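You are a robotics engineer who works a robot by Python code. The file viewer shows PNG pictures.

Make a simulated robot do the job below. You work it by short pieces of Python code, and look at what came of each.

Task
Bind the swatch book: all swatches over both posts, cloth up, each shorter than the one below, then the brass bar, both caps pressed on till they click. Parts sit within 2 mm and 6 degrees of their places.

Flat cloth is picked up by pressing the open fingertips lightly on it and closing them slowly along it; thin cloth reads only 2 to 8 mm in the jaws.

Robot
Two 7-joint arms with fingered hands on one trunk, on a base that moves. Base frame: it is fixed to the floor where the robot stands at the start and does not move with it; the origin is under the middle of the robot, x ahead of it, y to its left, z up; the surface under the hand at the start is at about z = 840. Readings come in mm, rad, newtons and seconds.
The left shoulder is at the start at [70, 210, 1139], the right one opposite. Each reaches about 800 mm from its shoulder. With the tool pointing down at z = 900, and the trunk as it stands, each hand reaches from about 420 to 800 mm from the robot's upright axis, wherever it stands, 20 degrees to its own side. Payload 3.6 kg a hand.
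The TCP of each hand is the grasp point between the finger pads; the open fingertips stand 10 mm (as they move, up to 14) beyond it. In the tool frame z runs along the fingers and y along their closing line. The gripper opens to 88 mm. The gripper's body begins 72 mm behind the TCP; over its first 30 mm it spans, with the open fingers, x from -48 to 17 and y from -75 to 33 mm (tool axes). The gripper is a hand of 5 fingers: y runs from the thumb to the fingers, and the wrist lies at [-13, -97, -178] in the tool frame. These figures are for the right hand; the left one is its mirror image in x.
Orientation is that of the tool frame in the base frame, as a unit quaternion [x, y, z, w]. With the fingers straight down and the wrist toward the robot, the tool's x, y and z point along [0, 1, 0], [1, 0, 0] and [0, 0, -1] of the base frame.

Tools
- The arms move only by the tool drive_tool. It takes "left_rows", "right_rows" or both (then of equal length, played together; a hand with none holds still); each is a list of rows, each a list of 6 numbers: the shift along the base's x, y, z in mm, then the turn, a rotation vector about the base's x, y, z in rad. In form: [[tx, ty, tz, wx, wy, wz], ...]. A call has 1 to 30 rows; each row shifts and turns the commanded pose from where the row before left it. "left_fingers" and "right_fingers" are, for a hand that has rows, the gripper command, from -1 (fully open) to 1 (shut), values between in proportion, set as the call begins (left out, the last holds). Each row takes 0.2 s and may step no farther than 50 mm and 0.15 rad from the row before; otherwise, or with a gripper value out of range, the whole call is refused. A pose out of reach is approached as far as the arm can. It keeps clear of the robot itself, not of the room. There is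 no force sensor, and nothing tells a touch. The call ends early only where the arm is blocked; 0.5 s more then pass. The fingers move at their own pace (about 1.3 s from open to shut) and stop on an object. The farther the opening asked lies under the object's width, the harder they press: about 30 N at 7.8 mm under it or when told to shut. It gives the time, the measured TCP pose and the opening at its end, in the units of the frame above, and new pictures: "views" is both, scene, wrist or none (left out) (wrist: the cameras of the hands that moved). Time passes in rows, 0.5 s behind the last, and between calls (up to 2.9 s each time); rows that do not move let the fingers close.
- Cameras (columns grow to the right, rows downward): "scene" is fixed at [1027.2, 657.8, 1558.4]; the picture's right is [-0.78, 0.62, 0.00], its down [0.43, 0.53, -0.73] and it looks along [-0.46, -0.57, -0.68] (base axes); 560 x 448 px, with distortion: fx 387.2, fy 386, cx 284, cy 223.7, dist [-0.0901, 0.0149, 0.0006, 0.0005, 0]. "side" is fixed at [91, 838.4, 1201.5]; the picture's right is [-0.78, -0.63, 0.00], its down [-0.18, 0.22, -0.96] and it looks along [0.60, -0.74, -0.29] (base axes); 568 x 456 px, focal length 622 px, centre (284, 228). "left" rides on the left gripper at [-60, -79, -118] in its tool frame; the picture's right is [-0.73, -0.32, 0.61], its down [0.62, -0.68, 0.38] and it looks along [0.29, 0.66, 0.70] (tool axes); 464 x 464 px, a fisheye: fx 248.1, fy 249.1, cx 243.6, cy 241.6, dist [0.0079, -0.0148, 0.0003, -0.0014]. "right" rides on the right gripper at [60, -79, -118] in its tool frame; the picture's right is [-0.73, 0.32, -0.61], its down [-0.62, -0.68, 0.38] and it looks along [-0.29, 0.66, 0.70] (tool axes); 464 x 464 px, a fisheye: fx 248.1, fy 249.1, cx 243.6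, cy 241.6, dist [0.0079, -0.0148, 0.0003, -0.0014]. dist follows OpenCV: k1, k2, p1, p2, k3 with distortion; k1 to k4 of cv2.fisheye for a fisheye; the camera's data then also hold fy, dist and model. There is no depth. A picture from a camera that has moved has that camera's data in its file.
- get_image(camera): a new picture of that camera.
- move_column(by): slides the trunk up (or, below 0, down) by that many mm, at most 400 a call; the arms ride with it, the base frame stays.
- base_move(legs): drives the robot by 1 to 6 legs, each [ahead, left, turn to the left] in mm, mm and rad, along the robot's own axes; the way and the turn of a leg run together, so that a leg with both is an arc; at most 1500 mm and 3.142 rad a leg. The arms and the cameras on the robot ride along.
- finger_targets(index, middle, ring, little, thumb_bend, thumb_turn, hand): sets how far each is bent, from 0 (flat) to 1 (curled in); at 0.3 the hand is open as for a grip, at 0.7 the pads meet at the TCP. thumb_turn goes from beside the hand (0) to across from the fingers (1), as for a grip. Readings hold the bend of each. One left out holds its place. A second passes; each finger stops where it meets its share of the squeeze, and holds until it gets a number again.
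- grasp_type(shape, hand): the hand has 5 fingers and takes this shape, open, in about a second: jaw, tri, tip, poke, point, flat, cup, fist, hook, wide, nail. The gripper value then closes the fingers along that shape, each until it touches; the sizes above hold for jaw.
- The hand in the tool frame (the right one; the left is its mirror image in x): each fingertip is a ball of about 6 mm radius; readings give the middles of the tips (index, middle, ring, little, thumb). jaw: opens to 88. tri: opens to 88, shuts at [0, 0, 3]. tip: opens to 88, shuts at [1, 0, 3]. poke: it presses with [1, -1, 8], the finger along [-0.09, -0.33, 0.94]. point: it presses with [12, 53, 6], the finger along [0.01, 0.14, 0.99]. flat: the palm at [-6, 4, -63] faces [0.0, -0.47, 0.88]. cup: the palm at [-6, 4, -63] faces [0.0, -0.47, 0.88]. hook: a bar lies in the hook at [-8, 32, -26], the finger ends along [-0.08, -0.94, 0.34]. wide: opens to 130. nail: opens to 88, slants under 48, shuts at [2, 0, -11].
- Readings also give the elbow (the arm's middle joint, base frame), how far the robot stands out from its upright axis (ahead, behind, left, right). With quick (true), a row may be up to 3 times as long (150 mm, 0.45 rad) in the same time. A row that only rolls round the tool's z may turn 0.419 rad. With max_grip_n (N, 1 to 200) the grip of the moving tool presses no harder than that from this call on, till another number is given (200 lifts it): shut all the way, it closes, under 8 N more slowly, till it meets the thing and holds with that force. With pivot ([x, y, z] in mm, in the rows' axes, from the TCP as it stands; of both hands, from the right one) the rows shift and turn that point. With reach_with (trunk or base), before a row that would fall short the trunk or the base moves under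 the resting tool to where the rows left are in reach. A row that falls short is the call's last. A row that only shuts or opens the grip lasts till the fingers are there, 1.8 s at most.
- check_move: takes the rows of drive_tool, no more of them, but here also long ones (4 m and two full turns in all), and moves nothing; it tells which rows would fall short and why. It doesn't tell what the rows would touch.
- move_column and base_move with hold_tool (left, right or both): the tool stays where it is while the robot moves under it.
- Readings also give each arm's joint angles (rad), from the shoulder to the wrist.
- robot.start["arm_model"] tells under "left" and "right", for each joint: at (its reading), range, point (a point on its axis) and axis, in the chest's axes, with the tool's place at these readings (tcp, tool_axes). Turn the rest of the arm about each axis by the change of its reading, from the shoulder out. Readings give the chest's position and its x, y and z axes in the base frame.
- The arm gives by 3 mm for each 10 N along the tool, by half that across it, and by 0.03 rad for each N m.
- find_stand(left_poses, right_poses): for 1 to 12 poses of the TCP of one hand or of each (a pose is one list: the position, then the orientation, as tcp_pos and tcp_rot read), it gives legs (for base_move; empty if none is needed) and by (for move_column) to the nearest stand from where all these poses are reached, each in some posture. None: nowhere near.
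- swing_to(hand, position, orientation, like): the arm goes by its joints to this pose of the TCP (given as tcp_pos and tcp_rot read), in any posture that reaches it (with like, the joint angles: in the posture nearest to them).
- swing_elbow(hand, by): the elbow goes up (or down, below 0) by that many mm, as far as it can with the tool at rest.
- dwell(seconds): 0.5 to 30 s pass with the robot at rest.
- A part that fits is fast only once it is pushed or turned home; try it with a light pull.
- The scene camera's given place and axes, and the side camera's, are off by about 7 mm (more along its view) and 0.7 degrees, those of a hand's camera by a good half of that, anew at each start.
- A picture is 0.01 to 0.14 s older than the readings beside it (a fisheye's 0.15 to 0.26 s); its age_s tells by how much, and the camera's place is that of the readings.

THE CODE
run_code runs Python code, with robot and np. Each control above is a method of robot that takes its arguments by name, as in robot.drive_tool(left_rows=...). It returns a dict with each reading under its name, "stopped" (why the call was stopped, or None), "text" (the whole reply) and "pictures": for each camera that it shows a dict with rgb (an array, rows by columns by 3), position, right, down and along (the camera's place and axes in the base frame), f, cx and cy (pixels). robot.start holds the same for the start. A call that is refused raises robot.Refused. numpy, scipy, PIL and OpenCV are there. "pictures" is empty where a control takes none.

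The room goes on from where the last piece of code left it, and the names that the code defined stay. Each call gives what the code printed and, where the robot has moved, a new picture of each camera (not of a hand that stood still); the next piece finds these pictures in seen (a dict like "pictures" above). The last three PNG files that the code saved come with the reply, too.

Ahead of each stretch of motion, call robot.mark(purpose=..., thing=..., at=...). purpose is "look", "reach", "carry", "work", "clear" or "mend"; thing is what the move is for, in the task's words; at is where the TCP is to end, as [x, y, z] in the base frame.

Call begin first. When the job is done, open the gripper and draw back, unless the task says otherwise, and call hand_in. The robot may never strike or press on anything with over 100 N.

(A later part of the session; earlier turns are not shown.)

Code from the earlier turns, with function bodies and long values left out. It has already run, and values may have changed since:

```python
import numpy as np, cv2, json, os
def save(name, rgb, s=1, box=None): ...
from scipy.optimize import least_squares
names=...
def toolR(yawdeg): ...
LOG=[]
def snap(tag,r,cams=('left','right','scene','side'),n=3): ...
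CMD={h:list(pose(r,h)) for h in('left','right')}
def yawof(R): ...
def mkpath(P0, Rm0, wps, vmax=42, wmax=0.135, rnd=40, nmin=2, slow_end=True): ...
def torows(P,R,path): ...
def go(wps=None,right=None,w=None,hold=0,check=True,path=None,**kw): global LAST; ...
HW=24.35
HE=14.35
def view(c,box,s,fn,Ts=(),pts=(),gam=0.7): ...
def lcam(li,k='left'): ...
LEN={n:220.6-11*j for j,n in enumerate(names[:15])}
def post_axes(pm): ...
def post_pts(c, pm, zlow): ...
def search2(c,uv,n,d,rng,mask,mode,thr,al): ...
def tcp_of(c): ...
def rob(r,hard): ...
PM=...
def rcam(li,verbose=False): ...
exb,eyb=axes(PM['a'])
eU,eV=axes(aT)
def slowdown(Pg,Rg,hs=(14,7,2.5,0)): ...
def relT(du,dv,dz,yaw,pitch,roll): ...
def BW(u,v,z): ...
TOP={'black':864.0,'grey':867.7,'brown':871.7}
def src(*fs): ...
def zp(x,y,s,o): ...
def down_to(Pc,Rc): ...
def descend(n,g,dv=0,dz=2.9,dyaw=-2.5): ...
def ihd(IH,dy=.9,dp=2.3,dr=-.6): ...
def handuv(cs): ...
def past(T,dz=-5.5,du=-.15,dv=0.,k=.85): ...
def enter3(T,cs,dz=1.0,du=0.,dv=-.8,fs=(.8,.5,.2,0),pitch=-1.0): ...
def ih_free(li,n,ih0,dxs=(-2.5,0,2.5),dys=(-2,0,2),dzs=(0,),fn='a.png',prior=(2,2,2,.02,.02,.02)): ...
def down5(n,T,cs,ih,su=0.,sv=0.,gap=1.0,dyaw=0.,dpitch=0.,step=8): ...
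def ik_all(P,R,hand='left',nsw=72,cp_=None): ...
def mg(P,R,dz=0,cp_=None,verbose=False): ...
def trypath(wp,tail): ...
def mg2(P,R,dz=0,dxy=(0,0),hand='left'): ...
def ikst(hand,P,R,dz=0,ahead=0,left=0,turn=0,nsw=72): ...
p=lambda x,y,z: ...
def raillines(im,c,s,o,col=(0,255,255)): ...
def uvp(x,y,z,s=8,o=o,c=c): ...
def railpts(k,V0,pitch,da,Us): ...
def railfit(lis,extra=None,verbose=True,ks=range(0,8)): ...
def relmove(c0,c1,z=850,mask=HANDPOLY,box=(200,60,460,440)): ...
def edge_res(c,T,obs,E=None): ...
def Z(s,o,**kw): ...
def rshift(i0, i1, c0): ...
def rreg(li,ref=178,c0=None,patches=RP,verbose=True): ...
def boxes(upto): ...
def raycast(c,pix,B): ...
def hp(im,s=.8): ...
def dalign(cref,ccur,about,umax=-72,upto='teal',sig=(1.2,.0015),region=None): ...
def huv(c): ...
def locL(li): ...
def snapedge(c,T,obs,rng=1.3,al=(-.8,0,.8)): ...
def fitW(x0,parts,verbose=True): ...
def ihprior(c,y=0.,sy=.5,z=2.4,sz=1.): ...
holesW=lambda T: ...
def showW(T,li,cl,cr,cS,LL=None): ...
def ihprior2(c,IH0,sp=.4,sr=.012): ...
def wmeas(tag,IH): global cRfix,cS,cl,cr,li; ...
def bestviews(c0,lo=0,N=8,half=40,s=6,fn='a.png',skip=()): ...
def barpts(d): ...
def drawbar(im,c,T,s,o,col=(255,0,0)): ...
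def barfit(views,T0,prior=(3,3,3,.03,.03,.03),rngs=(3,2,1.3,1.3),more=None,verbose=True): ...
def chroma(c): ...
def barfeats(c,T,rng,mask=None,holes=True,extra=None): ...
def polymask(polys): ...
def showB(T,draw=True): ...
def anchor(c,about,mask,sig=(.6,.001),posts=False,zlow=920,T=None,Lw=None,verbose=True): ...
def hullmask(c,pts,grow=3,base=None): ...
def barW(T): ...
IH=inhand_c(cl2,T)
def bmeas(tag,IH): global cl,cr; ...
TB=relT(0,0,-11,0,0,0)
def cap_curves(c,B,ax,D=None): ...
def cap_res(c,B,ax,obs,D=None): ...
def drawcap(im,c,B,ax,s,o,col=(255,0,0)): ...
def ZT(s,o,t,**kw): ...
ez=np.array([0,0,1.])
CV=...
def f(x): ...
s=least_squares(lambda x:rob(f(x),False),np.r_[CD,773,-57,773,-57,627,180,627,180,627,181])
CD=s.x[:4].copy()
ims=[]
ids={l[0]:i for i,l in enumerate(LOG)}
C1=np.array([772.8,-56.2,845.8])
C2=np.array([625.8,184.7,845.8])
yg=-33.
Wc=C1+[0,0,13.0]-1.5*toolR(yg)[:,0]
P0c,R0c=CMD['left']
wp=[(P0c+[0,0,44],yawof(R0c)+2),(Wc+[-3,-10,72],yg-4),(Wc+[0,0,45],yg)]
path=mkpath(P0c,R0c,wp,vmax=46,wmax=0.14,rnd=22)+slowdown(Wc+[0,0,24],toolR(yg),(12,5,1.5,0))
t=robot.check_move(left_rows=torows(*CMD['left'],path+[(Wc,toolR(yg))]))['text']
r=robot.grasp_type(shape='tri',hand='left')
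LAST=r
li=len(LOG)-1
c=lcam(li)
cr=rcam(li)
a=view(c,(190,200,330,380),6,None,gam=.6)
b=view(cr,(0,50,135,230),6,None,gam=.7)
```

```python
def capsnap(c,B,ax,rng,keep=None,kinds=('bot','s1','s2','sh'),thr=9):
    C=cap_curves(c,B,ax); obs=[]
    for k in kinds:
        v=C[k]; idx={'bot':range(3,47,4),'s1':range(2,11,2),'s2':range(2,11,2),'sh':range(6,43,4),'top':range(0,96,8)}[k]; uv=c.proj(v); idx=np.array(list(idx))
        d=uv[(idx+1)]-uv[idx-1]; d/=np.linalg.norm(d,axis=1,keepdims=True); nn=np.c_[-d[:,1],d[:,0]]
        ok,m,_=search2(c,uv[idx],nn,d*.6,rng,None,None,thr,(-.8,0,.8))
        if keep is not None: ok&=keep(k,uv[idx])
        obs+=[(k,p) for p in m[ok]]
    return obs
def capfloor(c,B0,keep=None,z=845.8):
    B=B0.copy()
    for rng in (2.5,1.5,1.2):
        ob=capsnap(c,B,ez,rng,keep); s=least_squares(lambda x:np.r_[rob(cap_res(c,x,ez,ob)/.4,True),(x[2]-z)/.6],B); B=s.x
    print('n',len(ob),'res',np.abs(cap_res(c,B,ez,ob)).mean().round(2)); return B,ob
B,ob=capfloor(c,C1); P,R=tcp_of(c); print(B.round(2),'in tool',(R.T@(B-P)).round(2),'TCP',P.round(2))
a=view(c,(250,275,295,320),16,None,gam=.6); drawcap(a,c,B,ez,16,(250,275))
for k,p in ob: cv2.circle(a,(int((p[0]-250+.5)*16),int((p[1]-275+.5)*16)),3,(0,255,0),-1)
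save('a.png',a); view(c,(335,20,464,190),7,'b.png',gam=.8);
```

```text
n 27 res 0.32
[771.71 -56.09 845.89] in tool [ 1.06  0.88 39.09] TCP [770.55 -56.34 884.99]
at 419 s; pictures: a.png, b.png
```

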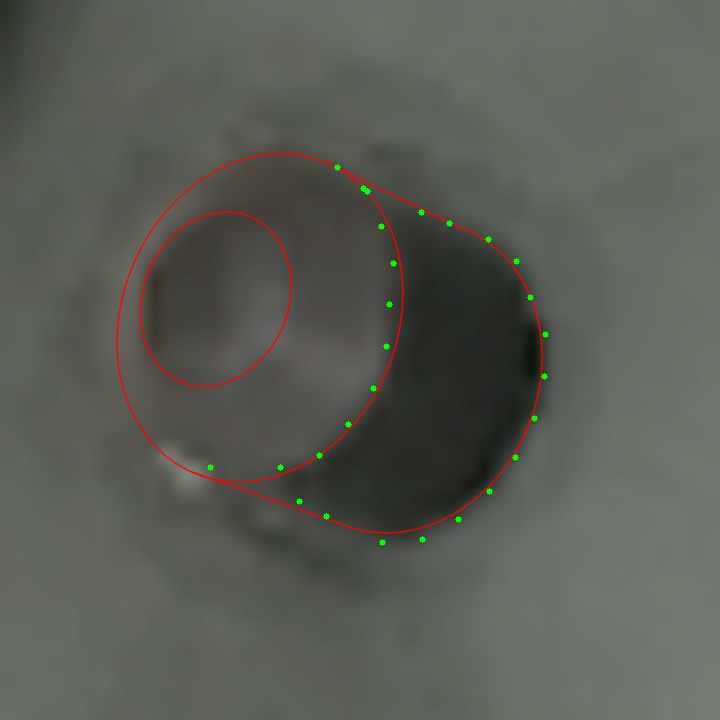

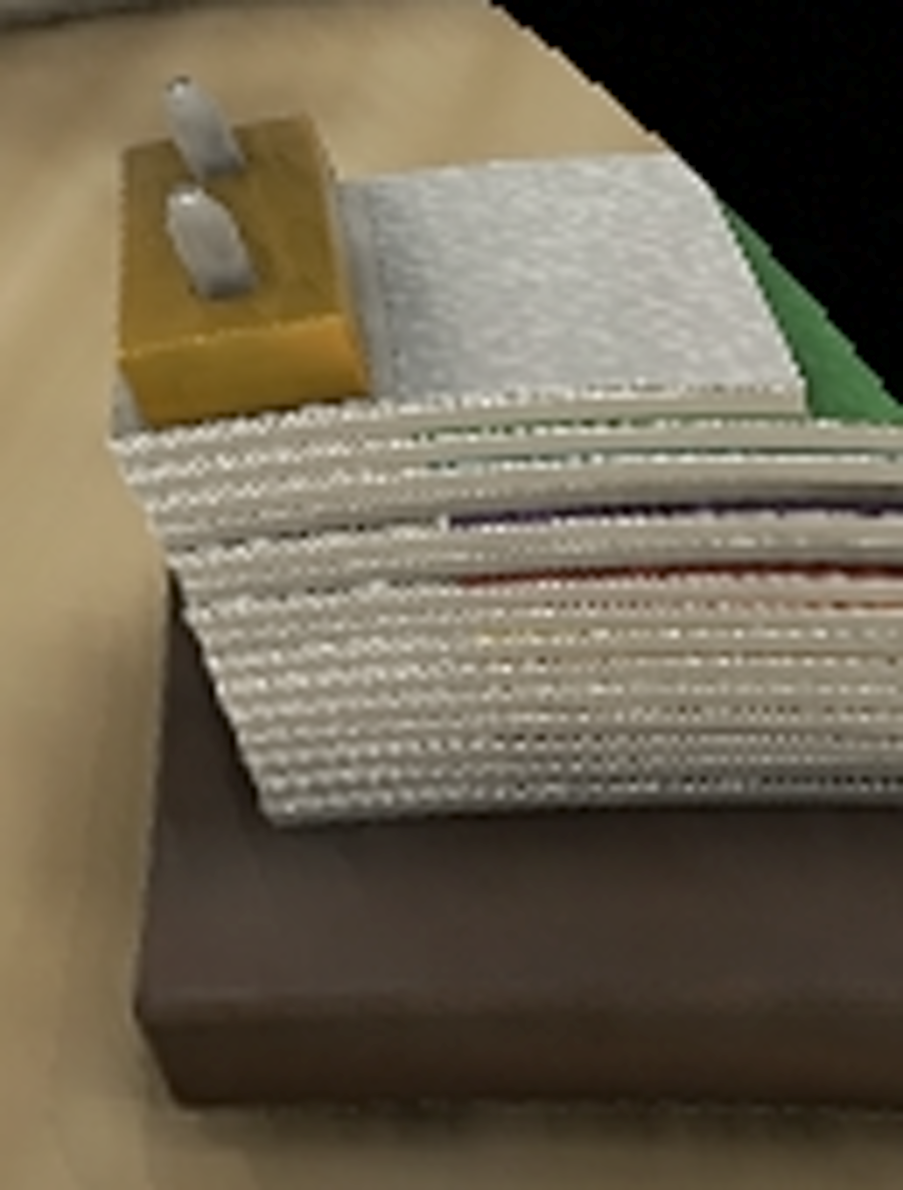

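```python
ids={l[0]:i for i,l in enumerate(LOG)}
def tailstrips(c,fn,s=8):
    rows=[]
    for m in names[:15]:
        ut=HE-LEN[m]; us=ut+11-(np.arange(int(13*s))+.5)/s; vs=32-(np.arange(64*s)+.5)/s; U_,V_=np.meshgrid(us,vs,indexing='ij')
        Wd=BW(0,0,0)+U_.reshape(-1,1)*exb+V_.reshape(-1,1)*eyb+[0,0,TOP[m]]; uv=c.proj(Wd).reshape(*U_.shape,2).astype(np.float32)
        im=cv2.remap(np.asarray(c.rgb).astype(np.uint8),uv[...,0],uv[...,1],cv2.INTER_CUBIC); im=np.clip(255*(im/255.)**.7,0,255).astype(np.uint8)[:int(11.5*s)][int(2.5*s):].copy()
        for v in (HW,-HW): x=int(round((32-v)*s)); im[:18,x]=(255,0,0); im[-18:,x]=(255,0,0)
        rows.append(im)
    return np.concatenate(rows[::-1],0)
i1=ids['rel_white']; i2=ids['high_bar']
save('a.png',np.concatenate([tailstrips(locL(i1),None),tailstrips(locL(i2),None),tailstrips(locL(ids['rel_bar']),None)],1))
```

```text
at 419 s; pictures: a.png
```

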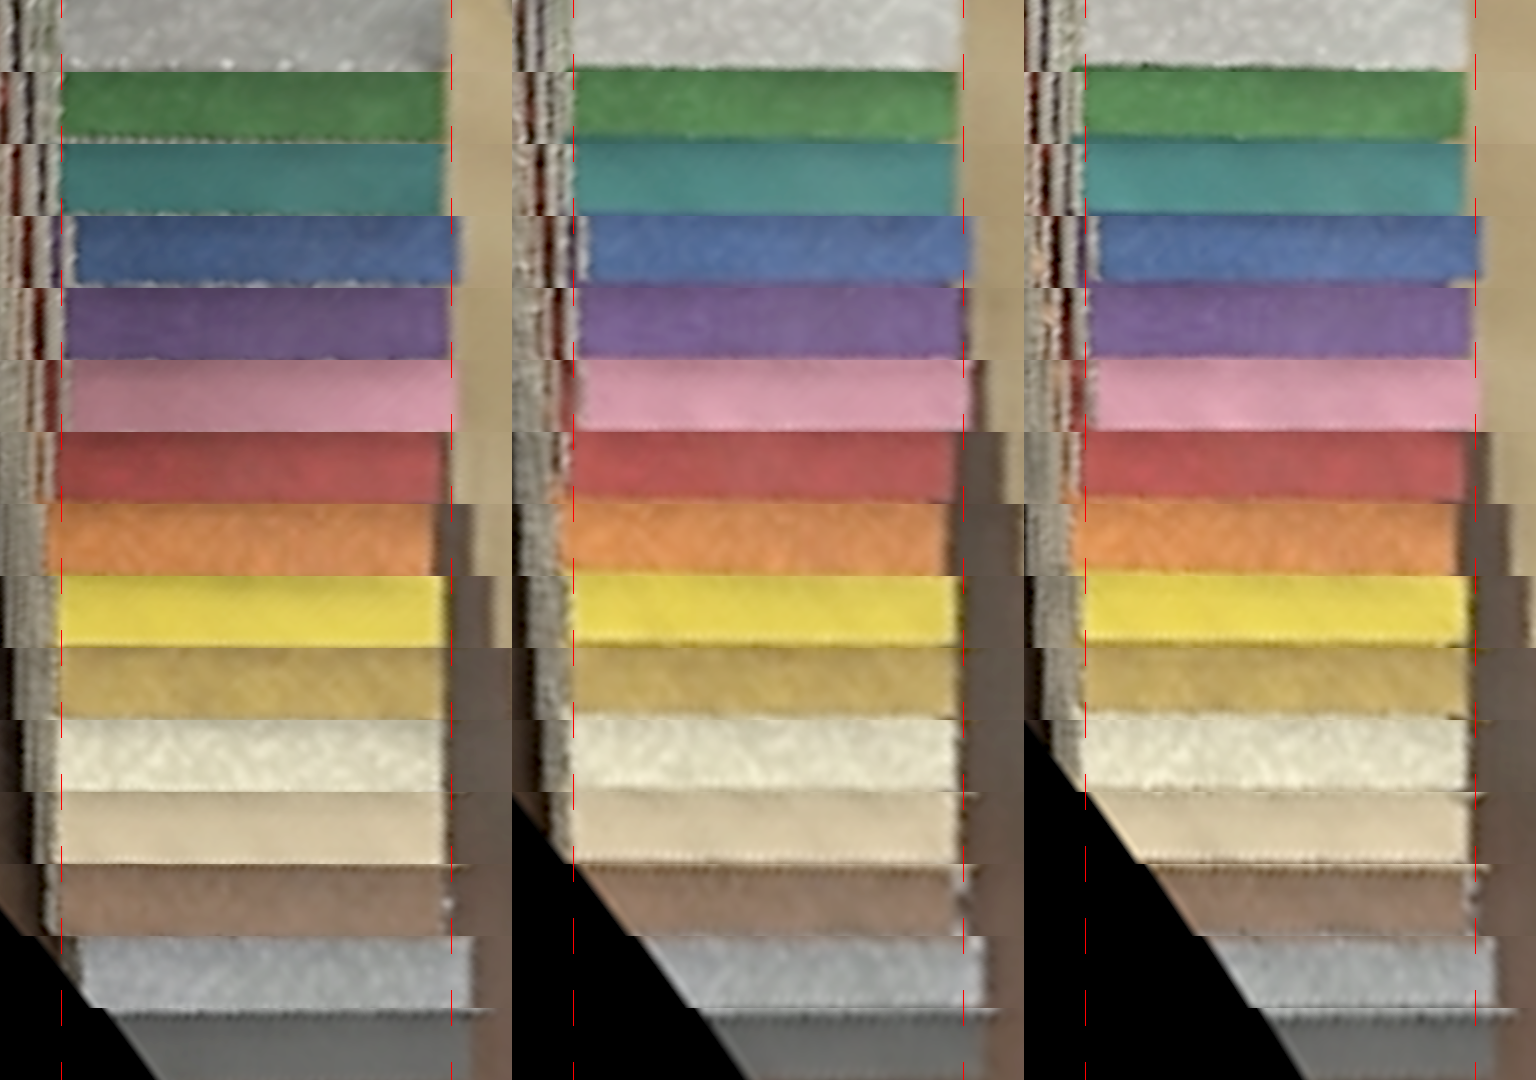

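```python
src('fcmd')
P0c,R0c=CMD['left']; Pc=P0c+.75*R0c[:,0]+.8*R0c[:,1]; Pc[2]=857.4; h=P0c[2]-Pc[2]
go(path=[(Pc+[0,0,h*f],R0c) for f in (.88,.68,.44,.22,.07,0)],w=24,hold=1); print(LAST['left_fingertips'])
snap('at_cap1',LAST,('left','right','side')); li=len(LOG)-1; c=lcam(li)
a=view(c,(205,235,295,325),10,None,gam=.55); drawcap(a,c,B,ez,10,(205,235)); b=view(rcam(li),(10,55,70,115),15,None,gam=.6); save('a.png',np.concatenate([a,b],1))
```

```text
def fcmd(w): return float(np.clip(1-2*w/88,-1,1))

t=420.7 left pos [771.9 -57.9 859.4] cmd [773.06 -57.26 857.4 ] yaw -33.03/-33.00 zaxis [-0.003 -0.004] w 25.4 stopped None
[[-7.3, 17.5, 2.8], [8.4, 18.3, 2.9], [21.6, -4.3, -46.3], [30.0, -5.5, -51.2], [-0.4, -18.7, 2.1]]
at 421 s; pictures: scene, left, side, a.png
```

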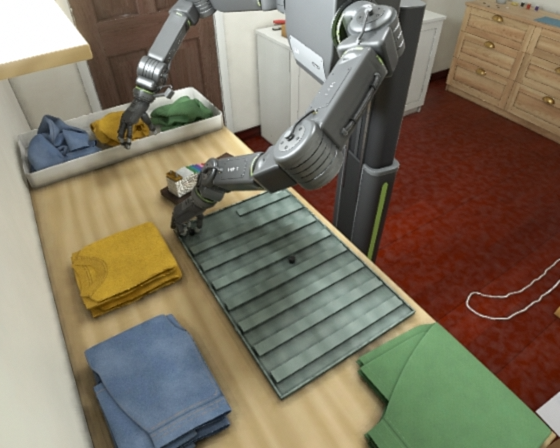

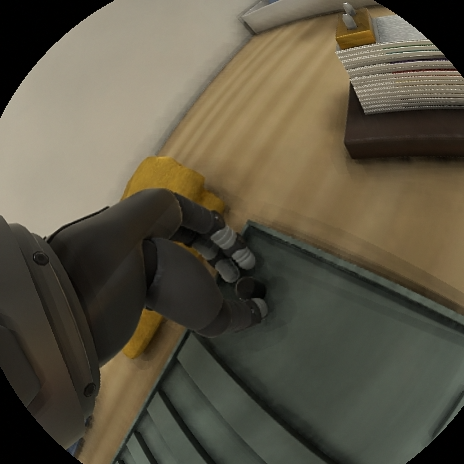

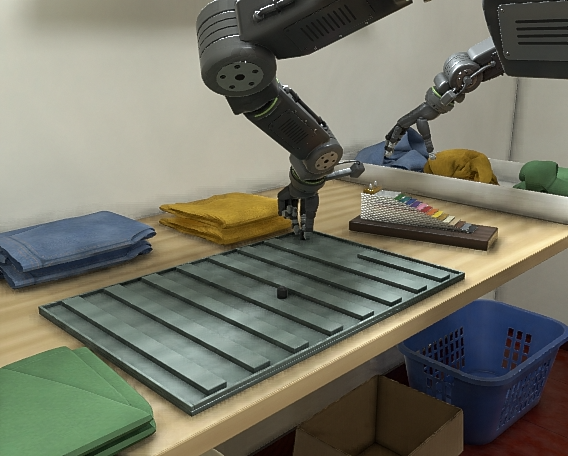

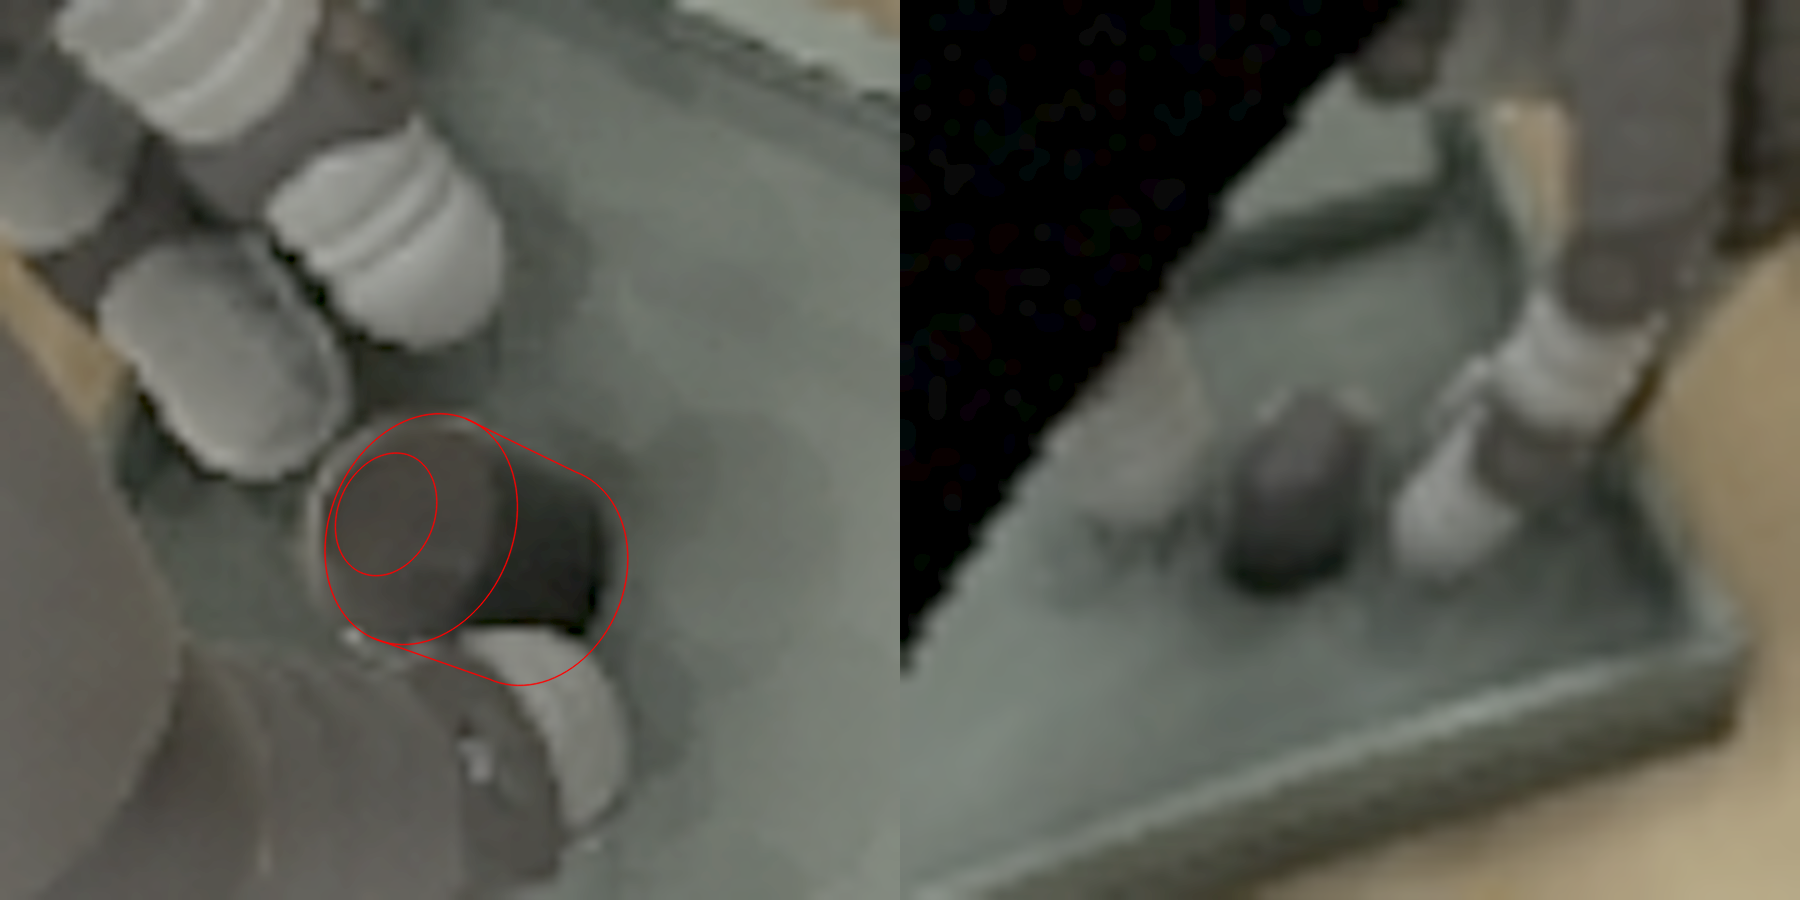

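```python
keepL=lambda k,uv:(uv[:,1]<296.5)
B1,ob=capfloor(c,B+[0,1.2,0],keepL); P,R=tcp_of(c); q_=R.T@(B1-P); print('in tool',q_.round(2),'TCP',P.round(2))
assert abs(q_[0]-.3)<2.5 and abs(q_[1])<3 and 11.5<q_[2]<15.5
go([],w=7,hold=2,check=False,max_grip_n=14); print(LAST['left_fingertips'])
snap('grip_cap1',LAST,('left','right','side')); li=len(LOG)-1; c=lcam(li)
a=view(c,(215,250,280,315),14,None,gam=.5); b=view(rcam(li),(10,55,70,120),14,None,gam=.6); save('a.png',np.concatenate([a,b],1))
```

```text
n 16 res 0.36
in tool [ 1.49 -0.28 14.09] TCP [772.59 -56.84 860.01]
t=422.5 left pos [771.9 -57.9 859.6] cmd [773.06 -57.26 857.4 ] yaw -33.03/-33.00 zaxis [-0.003 -0.004] w 11.7 stopped None
[[-7.0, 10.4, 3.0], [7.4, 11.0, 3.7], [21.2, -6.1, -51.9], [29.8, -5.7, -57.5], [-0.6, -9.6, 1.1]]
at 423 s; pictures: scene, left, side, a.png
```

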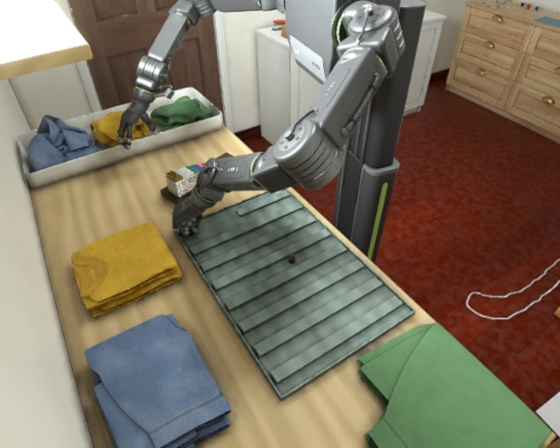

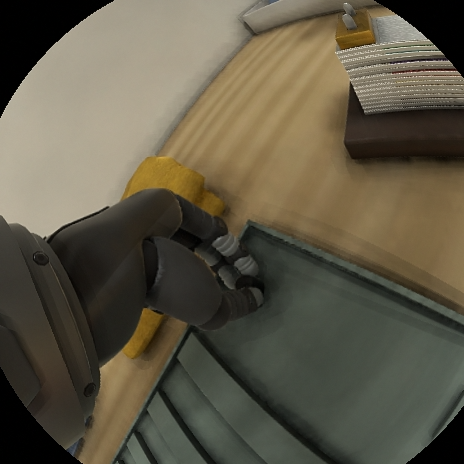

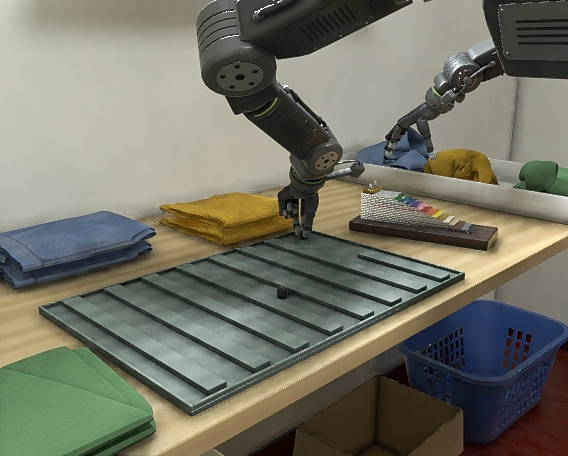

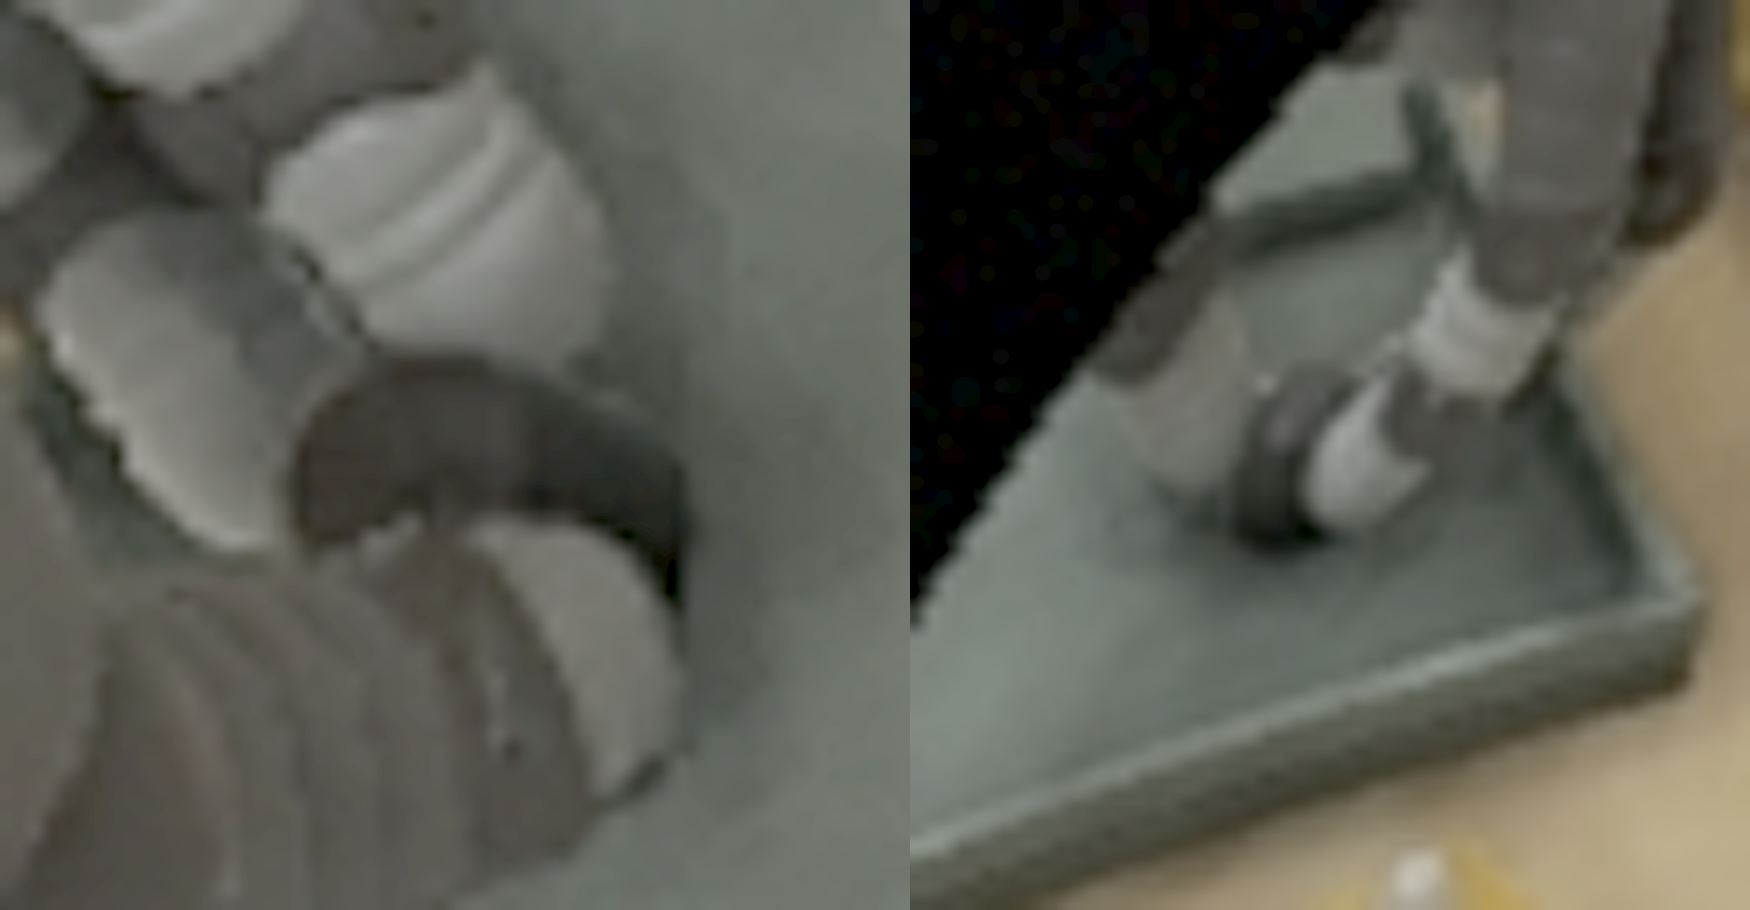

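```python
oc=Z(14,(215,250),sh=[(293,480),(330,393),(400,360),(470,360),(525,420),(522,480)],side=[(560,388),(630,423)],bot=[(680,470),(691,530),(683,600)])
P,R=tcp_of(c)
def capIH(x): return np.array(x[:3]),np.array([np.tan(np.radians(x[3])),np.tan(np.radians(x[4])),-1.])
def f(x):
    b,a=capIH(x); return np.r_[cap_res(c,P+R@b,R@a,oc)/.4,(x[2]-14)/.6,x[3]/4,x[4]/4]
s=least_squares(f,[.5,0,14,0,0]); print(s.x.round(2),s.fun.round(1),np.sqrt(np.diag(np.linalg.inv(s.jac.T@s.jac))).round(2)); xC=s.x
b,a=capIH(xC); im=view(c,(215,250,280,315),14,None,gam=.5); drawcap(im,c,P+R@b,R@a,14,(215,250)); save('a.png',im)
```

```text
[ 1.38  1.51 14.31  3.06 -0.06] [ 1.4 -0.5  1.4  0.1 -1.1  1.1  1.1 -0.1 -0.1  0.8  0.7  0.5  0.8 -0. ] [0.31 0.49 0.57 1.   1.85]
at 423 s; pictures: a.png
```

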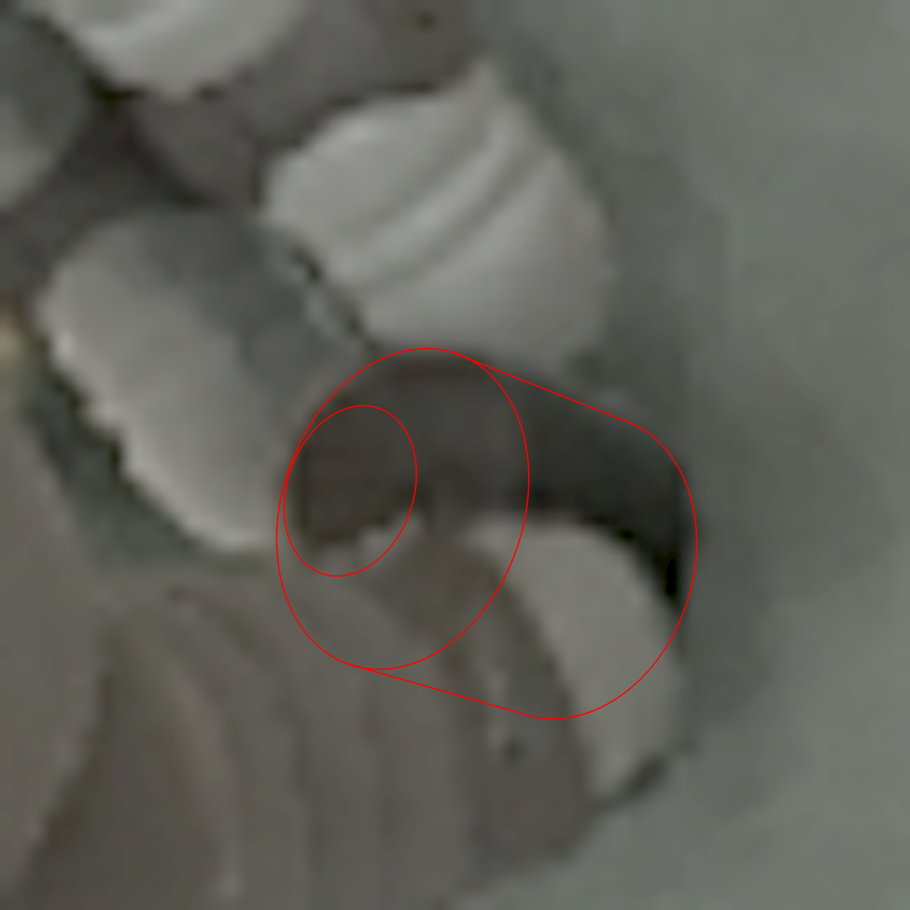

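```python
PL,PR=[A+[0,0,PM['zt']] for A in post_axes(PM)]; print(PL,PR,(PL-BW(0,0,0))@eyb)
Rg=toolR(-33.); Pg=PL+[0,0,8.5]-Rg@np.array([1.1,1.,14.2])-np.array([-.3,.3,0]); P0c,R0c=CMD['left']
wp=[(P0c+[-2,-4,85],-33),(Pg+[2,14,24],-33),(Pg+[0,0,16],Rg)]
path=[(P0c+[0,0,7],R0c)]+mkpath(P0c+[0,0,7],R0c,wp,vmax=42,wmax=0.13,rnd=34)+slowdown(Pg,Rg,(10,5,1.8,0))
print(np.array([np.r_[p,yawof(R)] for p,R in path]).round(0)); t=robot.check_move(left_rows=torows(*CMD['left'],path+[(Pg-[0,0,30],Rg)]))['text'].split('\n')[0]; print(t)
assert t.startswith('every')
robot.mark(purpose='carry',thing='first cap onto the left post',at=[float(Pg[0]),float(Pg[1]),937.])
go(path=path,hold=1); print(LAST['left_fingertips'],LAST['left_joint angles'])
snap('high_cap1',LAST,('left','right','side')); li=len(LOG)-1; cRfix=rreg(li); cr=rcam(li); cl=lcam(li); cS=lcam(li,'side')
a=view(cl,(215,235,325,335),9,None,gam=.6); b=view(cr,(5,75,105,175),9,None,gam=.6); save('a.png',np.concatenate([a,b],1)); view(cS,(352,155,402,200),22,'b.png',gam=.8);
```

```text
[ 724.167 -207.808  933.398] [ 729.137 -234.524  933.398] 13.58704444929307
[[ 773.  -57.  864.  -33.]
 [ 773.  -58.  879.  -33.]
 [ 772.  -60.  912.  -33.]
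 [ 766.  -76.  944.  -33.]
 [ 754. -109.  956.  -33.]
 [ 743. -143.  966.  -33.]
 [ 731. -177.  975.  -33.]
 [ 724. -200.  977.  -33.]
 [ 723. -208.  972.  -33.]
 [ 723. -208.  966.  -33.]
 [ 723. -208.  961.  -33.]
 [ 723. -208.  958.  -33.]
 [ 723. -208.  956.  -33.]]
every row is in reach
t=425.6 left pos [ 722.4 -209.2  956.8] cmd [ 723.03 -208.49  956.1 ] yaw -33.03/-33.00 zaxis [ 0.002 -0.004] w 11.6 stopped None
[[-7.1, 8.6, 2.4], [7.4, 11.0, 3.7], [20.6, -4.4, -55.4], [30.5, -3.8, -59.2], [0.6, -9.9, 0.9]] [1.269, 0.311, -1.81, 1.719, 0.548, -1.127, 1.443]
[[-0.24, 0.29, 0.97], [-0.3, 0.44, 0.86], [-0.06, 0.17, 0.99], [0.36, 0.02, 0.67], [-0.12, 0.3, 0.98], [-0.08, 0.22, 0.99], [-0.02, 0.1, 0.99], [-1.68, 1.89, 0.91]]
[0.42 0.03 0.2 ] [0.3 0.3 0. ] [[0.01, 0.04], [0.01, -0.06], [-0.08, -0.05], [-0.5, 0.08], [-0.03, 0.01], [0.03, 0.02], [-0.18, 0.3], [1.42, -1.43]]
at 426 s; pictures: scene, left, side, a.png, b.png
```

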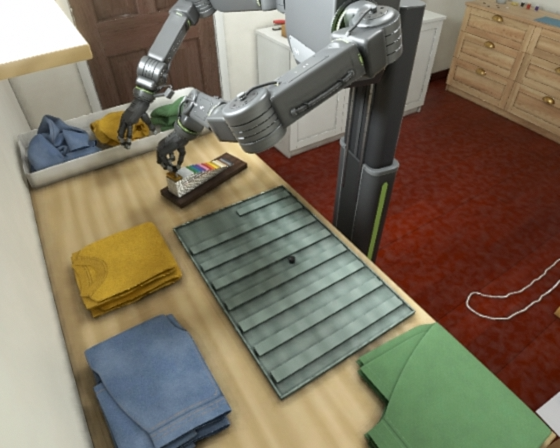

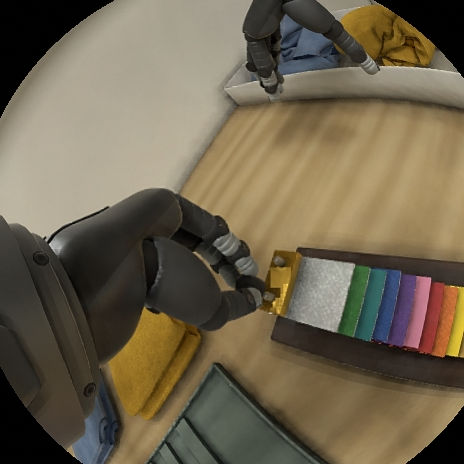

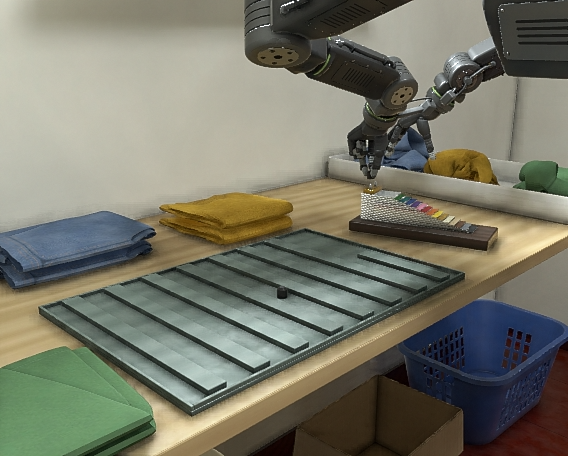

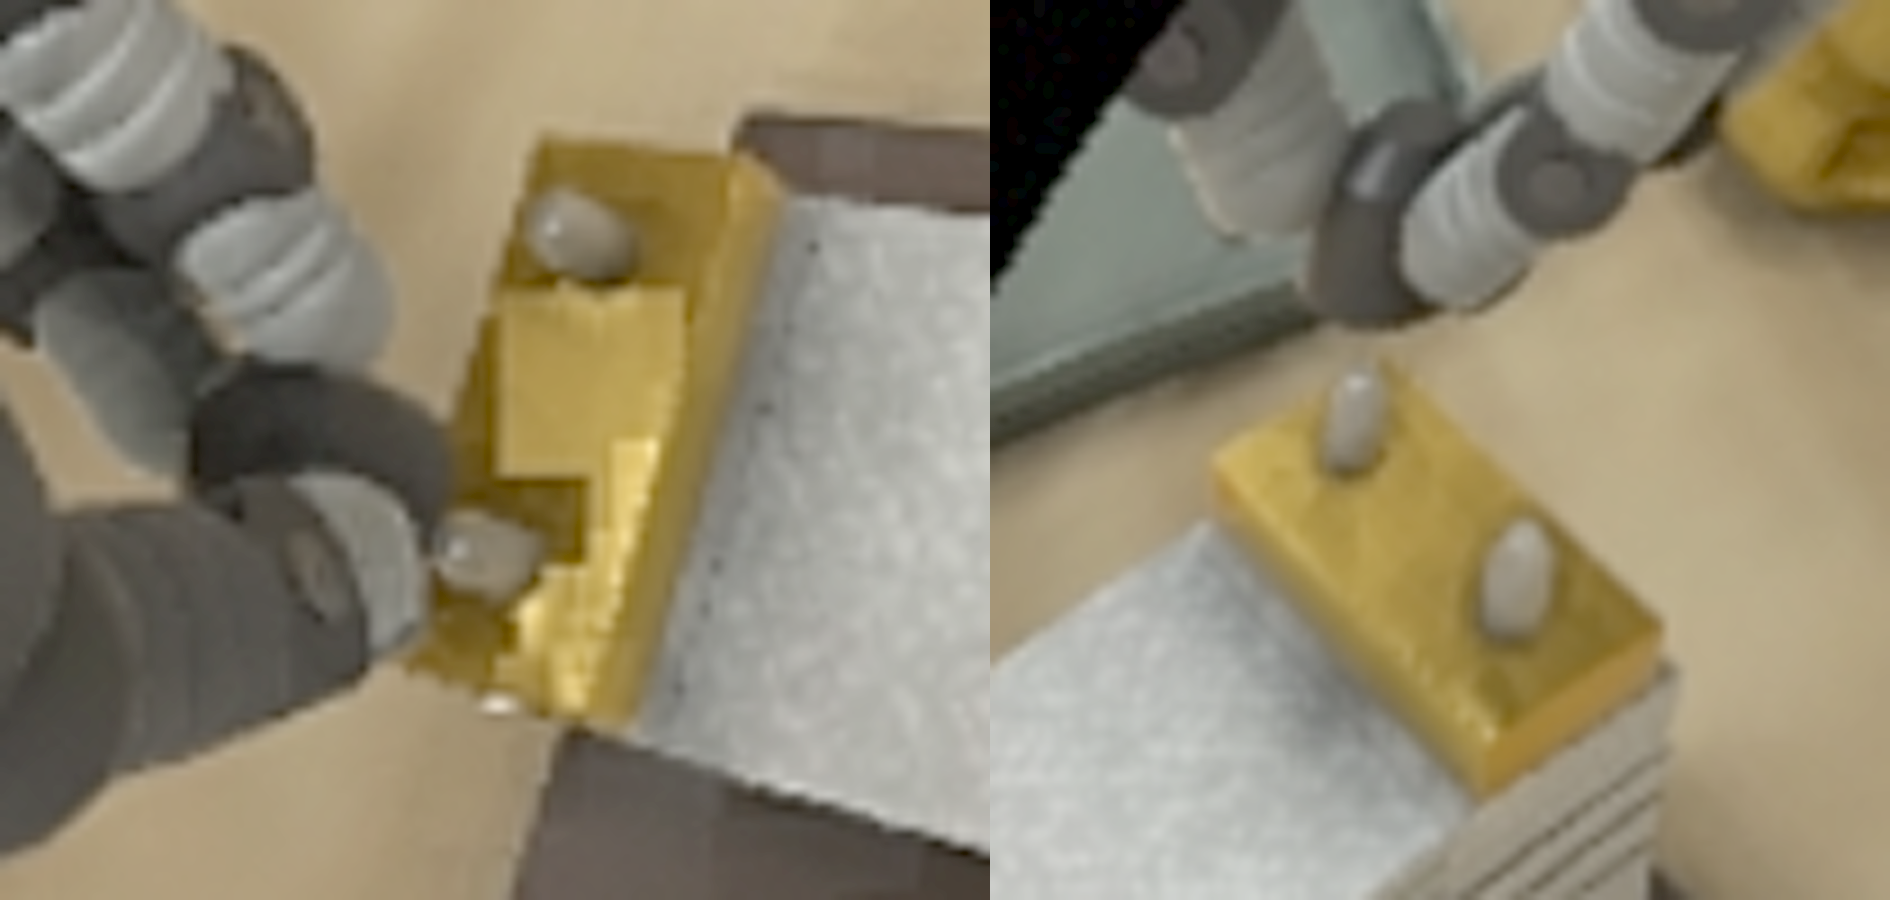

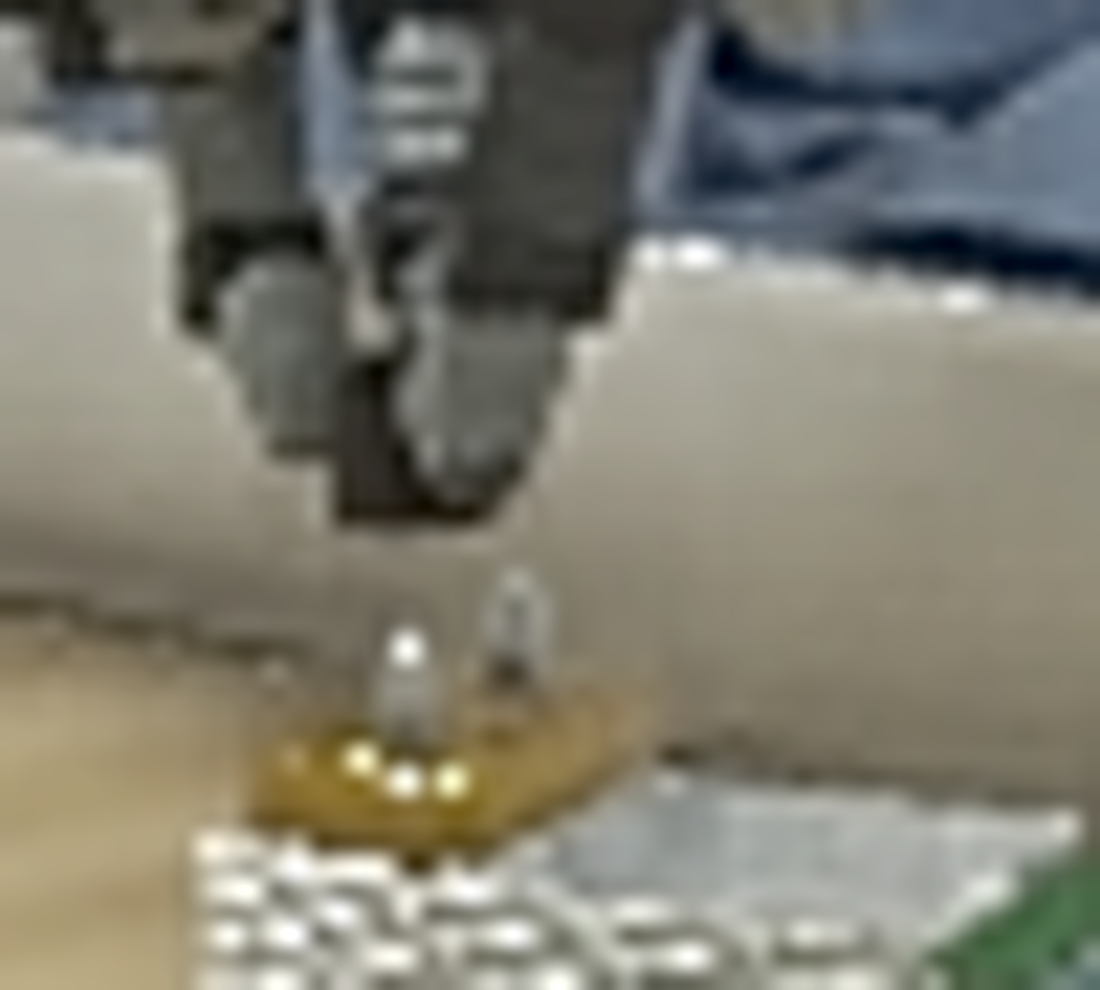

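```python
ZBAR=922.4
def post_curve(c,A):
    v=A-c.pos; s=np.cross(v,ez); s/=np.linalg.norm(s); w=np.cross(s,ez); w*=-np.sign(w@v)
    prof=[(PM['r'],ZBAR),(PM['r'],PM['zt']-PM['tl']-2.2),(PM['r2'],PM['zt']-PM['r2'])]
    a=np.linspace(0,2*np.pi,40)[:,None]; return [np.r_[A[:2],z]+r*(np.cos(a)*s+np.sin(a)*w) for r,z in prof]
def drawposts(im,c,s,o,col=(0,255,0)):
    for A in (PL,PR):
        W_,_=post_pts(c,PM,ZBAR)
        for p in c.proj(W_): cv2.circle(im,(int((p[0]-o[0]+.5)*s),int((p[1]-o[1]+.5)*s)),2,col,-1)
        cv2.polylines(im,[np.round(((c.proj(post_curve(c,A)[0])-np.array(o)+.5)*s-.5)*16).astype(np.int32)],False,col,1,cv2.LINE_AA,4)
P,R=tcp_of(cl); b,a_=capIH(xC); Bw,aw=P+R@b,R@a_
TB=relT(0,0,ZBAR-PM['zt'],0,0,0)
o=(228,244); a=view(cl,(*o,308,324),14,None,gam=.6); drawposts(a,cl,14,o); drawbar(a,cl,TB,14,o,(0,200,255)); save('a.png',a)
o=(22,80); b=view(cr,(*o,88,168),14,None,gam=.6); drawposts(b,cr,14,o); drawbar(b,cr,TB,14,o,(0,200,255)); save('b.png',b); print(huv(cl))
```

```text
[ -2.23  13.44 956.95]
at 426 s; pictures: a.png, b.png
```

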